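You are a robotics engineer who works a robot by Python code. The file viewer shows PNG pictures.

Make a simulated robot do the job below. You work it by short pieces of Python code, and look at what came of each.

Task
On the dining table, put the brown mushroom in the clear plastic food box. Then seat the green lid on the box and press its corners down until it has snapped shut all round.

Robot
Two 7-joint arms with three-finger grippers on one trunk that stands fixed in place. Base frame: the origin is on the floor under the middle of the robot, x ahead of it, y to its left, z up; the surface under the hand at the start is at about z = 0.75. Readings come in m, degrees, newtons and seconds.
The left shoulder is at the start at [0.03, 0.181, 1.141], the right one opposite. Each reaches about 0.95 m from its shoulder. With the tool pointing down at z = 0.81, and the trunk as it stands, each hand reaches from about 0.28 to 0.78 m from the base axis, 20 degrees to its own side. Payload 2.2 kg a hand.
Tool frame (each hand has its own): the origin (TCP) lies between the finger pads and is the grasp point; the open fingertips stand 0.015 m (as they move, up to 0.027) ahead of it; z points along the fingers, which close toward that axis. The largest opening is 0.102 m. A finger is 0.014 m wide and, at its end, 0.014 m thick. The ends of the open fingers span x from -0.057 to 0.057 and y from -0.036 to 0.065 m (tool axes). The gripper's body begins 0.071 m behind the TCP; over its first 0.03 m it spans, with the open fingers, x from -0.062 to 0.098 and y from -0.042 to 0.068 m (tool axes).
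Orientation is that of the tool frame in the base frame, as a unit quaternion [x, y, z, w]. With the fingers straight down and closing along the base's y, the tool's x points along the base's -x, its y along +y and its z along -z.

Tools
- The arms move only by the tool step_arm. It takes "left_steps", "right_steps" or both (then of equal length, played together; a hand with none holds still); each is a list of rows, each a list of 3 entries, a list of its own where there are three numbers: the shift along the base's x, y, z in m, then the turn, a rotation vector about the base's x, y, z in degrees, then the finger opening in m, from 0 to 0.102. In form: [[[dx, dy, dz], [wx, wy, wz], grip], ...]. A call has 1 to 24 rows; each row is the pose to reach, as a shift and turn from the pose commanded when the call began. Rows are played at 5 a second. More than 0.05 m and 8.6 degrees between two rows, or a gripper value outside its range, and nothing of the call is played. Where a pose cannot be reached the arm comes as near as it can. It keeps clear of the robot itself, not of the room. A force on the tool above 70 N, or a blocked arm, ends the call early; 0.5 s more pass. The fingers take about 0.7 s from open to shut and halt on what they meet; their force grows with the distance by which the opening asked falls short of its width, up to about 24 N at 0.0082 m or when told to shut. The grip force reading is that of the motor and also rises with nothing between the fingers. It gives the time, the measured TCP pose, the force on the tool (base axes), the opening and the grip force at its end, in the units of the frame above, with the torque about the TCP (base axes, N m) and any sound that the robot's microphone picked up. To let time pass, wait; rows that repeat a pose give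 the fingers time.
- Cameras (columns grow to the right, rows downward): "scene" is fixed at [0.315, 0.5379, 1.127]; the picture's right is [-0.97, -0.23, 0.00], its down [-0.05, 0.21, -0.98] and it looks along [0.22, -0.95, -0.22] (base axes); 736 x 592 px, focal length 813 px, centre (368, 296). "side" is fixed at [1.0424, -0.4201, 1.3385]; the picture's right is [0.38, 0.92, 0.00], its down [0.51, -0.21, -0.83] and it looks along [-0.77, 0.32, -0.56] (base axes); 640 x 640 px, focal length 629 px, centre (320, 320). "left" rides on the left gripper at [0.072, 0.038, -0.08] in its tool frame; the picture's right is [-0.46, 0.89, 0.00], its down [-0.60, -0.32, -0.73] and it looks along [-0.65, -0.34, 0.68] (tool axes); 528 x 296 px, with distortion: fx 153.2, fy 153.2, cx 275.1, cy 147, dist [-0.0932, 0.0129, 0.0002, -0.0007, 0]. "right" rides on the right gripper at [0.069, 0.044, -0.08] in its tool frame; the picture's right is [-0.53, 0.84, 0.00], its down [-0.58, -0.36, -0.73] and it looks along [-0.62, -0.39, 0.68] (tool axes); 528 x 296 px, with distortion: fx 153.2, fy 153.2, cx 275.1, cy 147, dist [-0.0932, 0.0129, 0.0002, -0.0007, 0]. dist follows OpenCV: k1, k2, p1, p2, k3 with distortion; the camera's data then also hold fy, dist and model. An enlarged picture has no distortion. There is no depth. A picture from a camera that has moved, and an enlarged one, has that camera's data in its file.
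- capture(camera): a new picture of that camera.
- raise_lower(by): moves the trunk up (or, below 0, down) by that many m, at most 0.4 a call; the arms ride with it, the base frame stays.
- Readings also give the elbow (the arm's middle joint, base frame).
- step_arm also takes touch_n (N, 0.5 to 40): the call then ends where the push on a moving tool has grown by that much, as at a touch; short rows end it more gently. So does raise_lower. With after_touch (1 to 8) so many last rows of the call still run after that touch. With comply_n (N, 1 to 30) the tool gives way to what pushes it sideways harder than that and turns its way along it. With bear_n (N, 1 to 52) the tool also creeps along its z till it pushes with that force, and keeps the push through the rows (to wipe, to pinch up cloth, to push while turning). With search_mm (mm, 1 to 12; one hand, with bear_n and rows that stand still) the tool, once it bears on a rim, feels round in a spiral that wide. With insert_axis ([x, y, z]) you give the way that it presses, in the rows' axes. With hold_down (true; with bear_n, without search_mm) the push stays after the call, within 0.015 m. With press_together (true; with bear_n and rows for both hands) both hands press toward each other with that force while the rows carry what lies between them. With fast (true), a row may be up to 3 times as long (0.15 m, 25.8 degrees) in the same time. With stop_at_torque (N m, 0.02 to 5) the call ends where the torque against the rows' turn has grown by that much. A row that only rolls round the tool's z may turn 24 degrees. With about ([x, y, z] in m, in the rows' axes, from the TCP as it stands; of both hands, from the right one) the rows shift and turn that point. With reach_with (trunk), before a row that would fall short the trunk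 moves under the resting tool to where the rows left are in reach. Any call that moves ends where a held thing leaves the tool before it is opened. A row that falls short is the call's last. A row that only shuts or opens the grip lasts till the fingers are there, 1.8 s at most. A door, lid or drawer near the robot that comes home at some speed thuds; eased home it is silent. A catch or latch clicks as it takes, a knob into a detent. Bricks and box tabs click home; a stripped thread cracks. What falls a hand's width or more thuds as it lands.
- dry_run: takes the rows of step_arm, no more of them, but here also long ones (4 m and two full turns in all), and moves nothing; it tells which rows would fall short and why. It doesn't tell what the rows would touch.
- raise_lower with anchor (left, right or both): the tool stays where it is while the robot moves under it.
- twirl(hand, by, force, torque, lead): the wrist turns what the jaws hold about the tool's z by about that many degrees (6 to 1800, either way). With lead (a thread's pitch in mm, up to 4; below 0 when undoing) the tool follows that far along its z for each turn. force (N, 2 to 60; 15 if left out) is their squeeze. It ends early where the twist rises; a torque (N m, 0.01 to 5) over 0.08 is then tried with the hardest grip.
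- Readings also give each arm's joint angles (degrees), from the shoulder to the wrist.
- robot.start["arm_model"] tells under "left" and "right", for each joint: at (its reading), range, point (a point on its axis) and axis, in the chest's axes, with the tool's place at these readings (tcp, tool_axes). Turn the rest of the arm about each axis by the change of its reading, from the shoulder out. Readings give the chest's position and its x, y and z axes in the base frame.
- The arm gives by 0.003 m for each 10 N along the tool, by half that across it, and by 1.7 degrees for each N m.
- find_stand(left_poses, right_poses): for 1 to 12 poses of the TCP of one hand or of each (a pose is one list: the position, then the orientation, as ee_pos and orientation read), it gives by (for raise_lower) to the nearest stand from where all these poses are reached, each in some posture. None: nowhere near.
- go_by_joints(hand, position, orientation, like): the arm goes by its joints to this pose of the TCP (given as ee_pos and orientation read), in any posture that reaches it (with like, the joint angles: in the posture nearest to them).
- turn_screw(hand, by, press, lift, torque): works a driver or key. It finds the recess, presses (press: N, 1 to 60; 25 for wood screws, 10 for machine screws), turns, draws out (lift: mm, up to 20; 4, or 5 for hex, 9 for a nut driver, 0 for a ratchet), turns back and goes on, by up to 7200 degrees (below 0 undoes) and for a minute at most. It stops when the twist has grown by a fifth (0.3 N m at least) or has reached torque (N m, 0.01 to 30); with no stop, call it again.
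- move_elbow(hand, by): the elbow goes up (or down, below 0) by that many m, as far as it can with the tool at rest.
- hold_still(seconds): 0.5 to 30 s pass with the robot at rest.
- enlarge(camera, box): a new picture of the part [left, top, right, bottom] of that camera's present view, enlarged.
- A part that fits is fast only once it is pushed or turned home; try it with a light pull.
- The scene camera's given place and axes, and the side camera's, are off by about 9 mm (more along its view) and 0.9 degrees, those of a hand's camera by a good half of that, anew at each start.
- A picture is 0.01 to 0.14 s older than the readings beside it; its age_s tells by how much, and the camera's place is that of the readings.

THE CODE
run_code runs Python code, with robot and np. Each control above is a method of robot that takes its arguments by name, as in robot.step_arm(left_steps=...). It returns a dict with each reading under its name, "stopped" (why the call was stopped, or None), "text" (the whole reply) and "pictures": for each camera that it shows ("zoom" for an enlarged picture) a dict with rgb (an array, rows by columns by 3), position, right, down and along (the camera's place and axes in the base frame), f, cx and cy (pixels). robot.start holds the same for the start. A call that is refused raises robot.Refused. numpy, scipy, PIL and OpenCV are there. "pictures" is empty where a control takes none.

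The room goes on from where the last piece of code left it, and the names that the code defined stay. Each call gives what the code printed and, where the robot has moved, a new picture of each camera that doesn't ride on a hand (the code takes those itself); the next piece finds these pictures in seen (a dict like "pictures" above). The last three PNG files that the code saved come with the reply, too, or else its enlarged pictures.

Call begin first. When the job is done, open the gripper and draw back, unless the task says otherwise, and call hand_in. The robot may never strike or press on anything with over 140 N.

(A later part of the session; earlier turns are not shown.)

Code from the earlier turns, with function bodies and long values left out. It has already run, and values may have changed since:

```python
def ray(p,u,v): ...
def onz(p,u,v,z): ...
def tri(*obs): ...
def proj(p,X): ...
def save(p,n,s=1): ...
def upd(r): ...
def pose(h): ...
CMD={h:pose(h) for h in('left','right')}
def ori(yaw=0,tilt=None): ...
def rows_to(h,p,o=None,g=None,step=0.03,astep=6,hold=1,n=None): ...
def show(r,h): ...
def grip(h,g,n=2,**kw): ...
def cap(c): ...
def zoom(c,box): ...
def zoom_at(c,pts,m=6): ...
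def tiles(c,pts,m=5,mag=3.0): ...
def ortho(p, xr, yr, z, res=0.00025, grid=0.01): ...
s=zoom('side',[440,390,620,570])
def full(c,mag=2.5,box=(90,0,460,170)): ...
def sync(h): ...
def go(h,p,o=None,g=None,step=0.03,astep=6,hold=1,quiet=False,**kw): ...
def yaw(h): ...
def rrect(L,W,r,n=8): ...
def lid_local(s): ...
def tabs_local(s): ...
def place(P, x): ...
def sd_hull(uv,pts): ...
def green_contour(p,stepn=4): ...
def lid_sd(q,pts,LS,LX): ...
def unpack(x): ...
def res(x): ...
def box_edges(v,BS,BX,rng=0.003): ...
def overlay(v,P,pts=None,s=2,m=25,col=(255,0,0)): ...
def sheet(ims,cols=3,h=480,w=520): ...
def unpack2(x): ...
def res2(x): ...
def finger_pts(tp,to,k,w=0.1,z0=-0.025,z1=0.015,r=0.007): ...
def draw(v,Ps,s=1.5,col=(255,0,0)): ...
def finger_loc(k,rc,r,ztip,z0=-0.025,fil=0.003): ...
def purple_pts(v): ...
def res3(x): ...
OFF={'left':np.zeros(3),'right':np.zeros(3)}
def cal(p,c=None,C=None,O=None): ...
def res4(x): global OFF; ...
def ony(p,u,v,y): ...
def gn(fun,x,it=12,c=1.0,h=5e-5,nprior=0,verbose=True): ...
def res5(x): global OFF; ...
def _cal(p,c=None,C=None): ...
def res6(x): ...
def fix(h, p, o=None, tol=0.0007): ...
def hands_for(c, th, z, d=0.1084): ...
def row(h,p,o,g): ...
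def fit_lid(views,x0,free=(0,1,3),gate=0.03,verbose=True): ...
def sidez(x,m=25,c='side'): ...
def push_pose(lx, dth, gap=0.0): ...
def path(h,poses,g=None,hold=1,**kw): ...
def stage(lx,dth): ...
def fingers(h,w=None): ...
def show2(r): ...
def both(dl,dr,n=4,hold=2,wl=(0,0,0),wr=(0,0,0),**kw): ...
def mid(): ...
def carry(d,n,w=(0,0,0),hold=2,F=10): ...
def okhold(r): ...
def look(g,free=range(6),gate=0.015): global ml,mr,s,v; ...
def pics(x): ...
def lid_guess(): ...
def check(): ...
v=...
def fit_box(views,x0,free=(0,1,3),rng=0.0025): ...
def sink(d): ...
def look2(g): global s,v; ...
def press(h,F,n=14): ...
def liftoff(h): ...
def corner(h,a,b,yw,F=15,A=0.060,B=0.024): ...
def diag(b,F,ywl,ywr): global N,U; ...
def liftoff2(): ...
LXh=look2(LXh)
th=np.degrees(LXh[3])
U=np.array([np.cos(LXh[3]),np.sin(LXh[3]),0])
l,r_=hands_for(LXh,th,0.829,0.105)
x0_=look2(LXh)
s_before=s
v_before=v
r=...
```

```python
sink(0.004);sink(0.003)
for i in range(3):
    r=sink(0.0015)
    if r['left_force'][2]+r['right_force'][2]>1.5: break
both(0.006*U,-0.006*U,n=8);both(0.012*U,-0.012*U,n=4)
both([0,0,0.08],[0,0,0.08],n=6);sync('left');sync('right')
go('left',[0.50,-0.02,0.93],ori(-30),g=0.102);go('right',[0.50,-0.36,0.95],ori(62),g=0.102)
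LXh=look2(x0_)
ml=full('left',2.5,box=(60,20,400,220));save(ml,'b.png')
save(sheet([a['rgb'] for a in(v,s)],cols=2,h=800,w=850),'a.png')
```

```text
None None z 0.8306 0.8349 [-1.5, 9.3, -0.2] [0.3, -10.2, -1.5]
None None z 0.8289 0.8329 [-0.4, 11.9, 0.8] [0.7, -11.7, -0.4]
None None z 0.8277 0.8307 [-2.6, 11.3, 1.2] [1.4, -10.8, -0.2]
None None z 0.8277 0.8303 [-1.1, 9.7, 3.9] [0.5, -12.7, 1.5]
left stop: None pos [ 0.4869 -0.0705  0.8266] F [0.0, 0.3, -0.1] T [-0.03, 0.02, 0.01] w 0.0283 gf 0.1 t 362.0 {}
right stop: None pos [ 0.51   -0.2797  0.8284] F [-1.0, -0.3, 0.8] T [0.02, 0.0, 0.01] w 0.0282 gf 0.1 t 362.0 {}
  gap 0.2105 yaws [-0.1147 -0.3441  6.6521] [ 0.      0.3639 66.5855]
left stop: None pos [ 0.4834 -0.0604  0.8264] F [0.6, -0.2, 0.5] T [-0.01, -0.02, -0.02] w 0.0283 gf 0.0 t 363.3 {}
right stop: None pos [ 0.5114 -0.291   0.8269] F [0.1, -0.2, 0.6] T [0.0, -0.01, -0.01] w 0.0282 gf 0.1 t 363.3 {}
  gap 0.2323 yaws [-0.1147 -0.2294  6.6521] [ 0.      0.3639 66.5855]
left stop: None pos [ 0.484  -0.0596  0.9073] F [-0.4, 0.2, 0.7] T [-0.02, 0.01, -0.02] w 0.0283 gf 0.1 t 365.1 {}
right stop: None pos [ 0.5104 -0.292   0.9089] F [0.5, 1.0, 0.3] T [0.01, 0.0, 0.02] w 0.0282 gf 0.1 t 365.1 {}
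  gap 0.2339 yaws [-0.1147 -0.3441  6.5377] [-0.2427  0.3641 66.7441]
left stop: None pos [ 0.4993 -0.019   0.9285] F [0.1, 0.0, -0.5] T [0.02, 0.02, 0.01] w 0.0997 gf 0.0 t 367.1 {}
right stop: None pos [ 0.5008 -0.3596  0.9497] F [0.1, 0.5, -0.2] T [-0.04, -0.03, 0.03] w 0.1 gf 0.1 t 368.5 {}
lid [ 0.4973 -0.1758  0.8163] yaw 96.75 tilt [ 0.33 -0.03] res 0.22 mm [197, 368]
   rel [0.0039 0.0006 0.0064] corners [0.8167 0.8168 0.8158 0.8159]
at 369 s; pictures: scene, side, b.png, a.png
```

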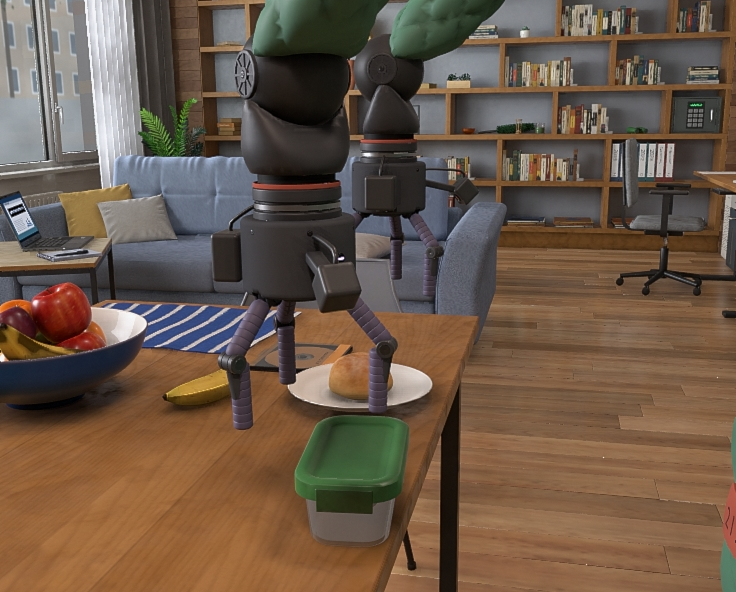

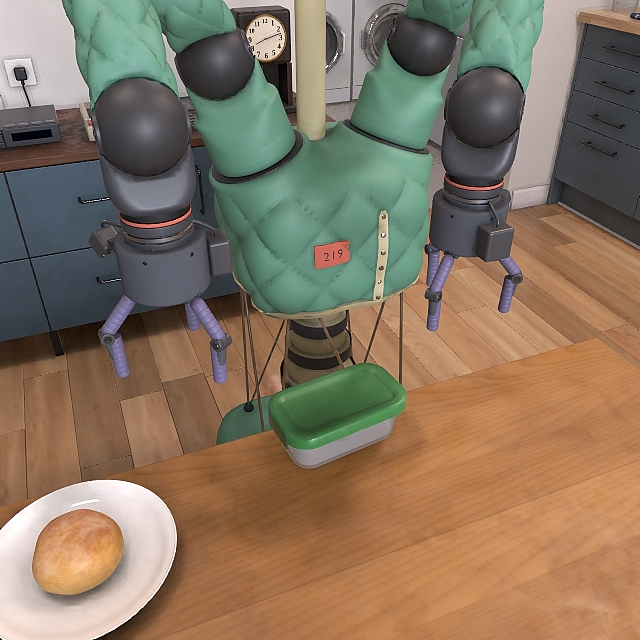

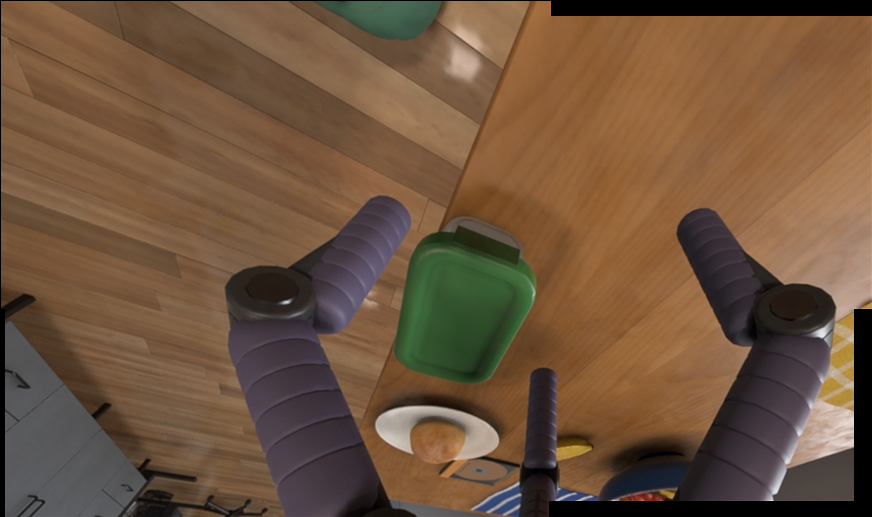

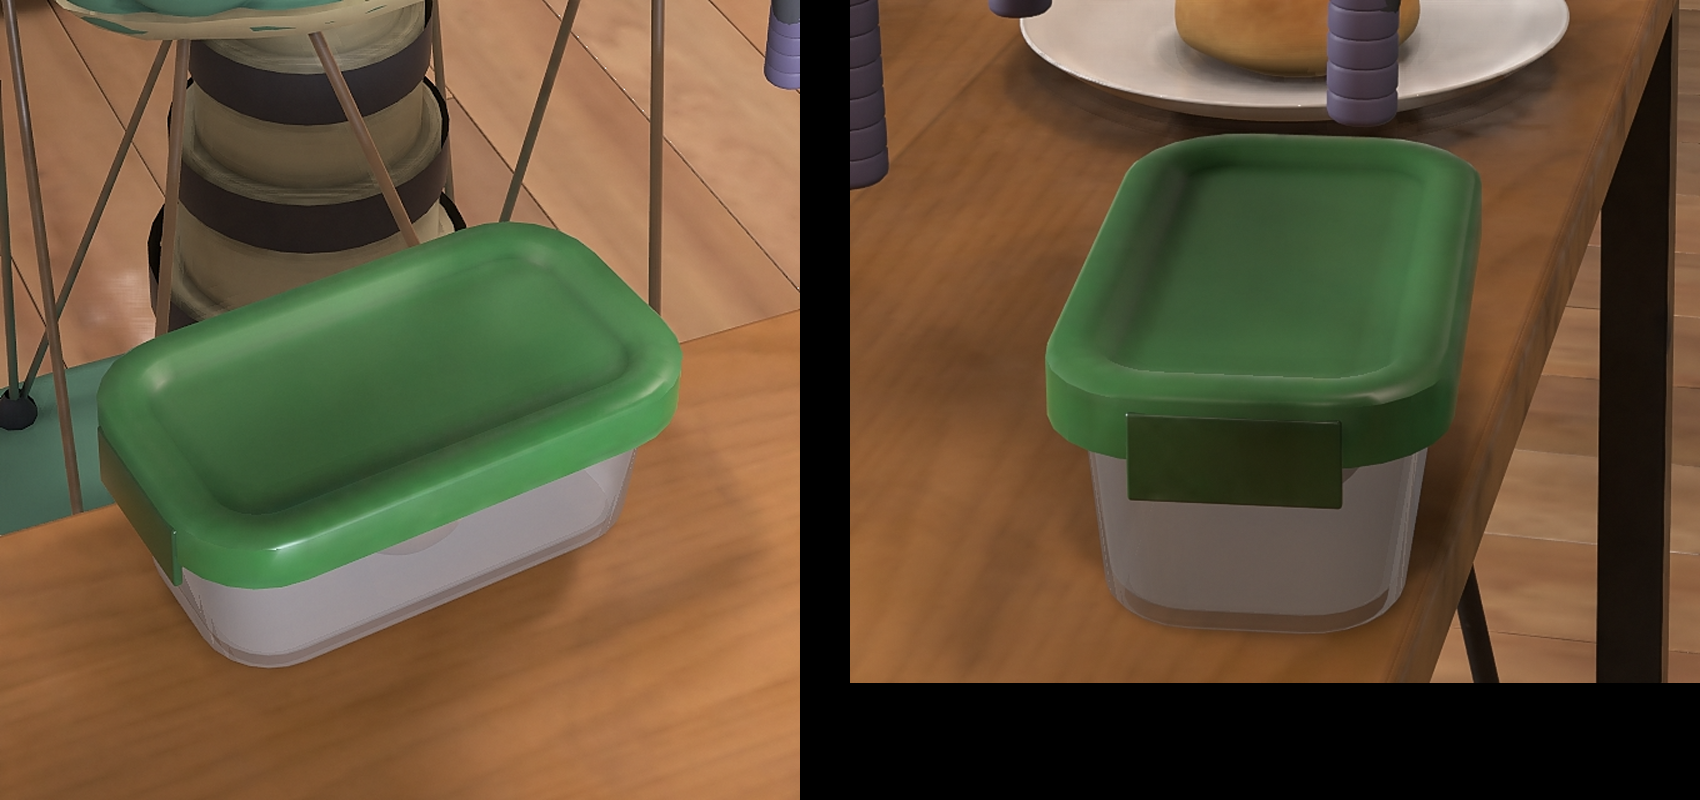

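```python
go('left',[0.50,0.12,1.06],ori(0));go('right',[0.48,-0.43,1.08],ori(0))
r=upd(robot.hold_still(seconds=2));show2(r)
LXh=look2(LXh)
```

```text
left stop: None pos [0.499  0.1207 1.0593] F [-0.1, -0.1, -0.6] T [-0.01, 0.01, -0.02] w 0.0997 gf 0.0 t 370.6 {}
right stop: None pos [ 0.4799 -0.4292  1.0787] F [0.8, -0.7, 0.5] T [0.04, 0.05, -0.01] w 0.1 gf 0.1 t 373.3 {}
left stop: None pos [0.499  0.1206 1.0594] F [-0.5, 0.8, -0.6] T [0.0, -0.02, 0.0] w 0.0997 gf 0.2 t 375.3 {}
right stop: None pos [ 0.48   -0.4293  1.0786] F [0.1, -0.2, -0.8] T [-0.02, -0.01, -0.01] w 0.1 gf 0.2 t 375.3 {}
  gap 0.5506 yaws [ 0.2292  0.1146 -0.3438] [ 0.2292 -0.1146  0.    ]
lid [ 0.4973 -0.1757  0.8162] yaw 96.76 tilt [ 0.35 -0.06] res 0.20 mm [199, 362]
   rel [0.0038 0.0006 0.0063] corners [0.8166 0.8167 0.8157 0.8158]
at 375 s; pictures: scene, side, 813_zoom.png, 814_zoom.png
```

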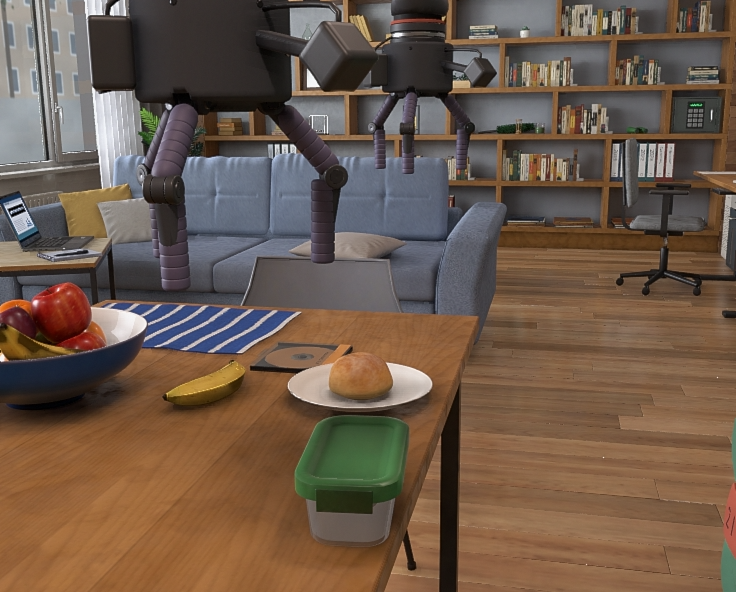

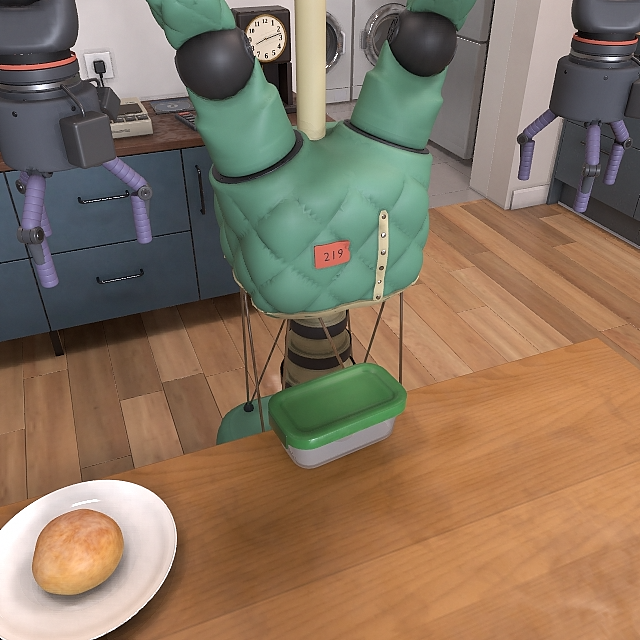

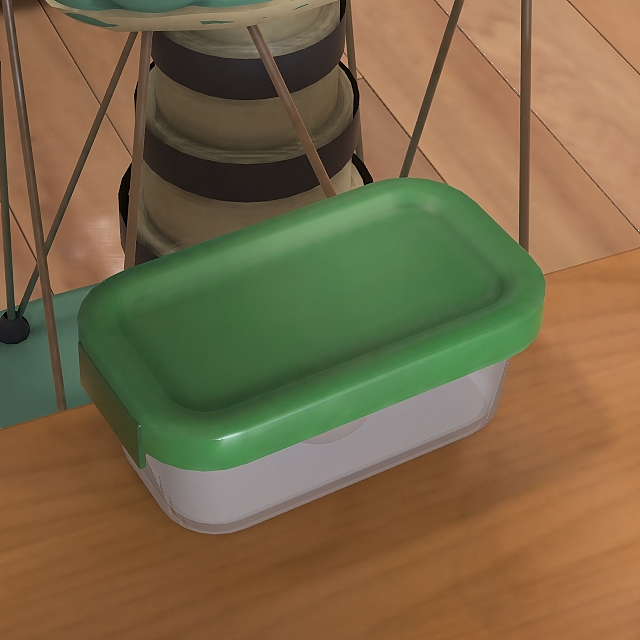

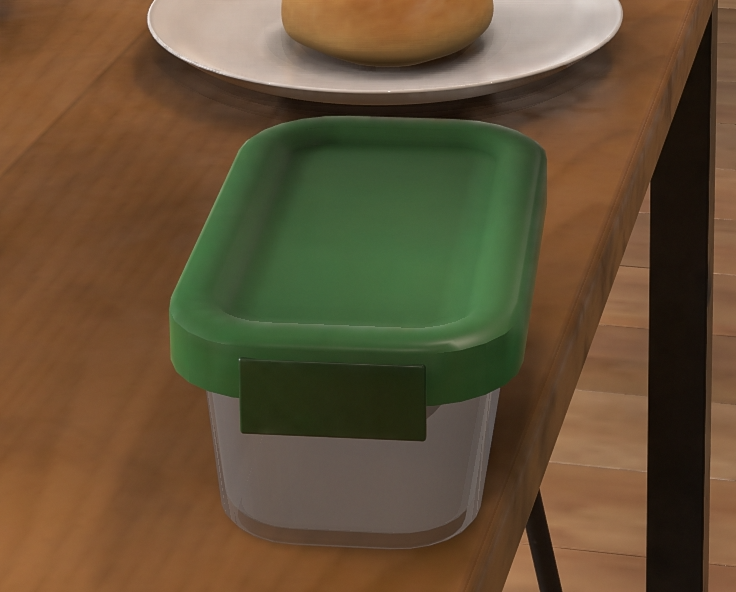

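Request:
hand_in()

```text
Handed in.
```

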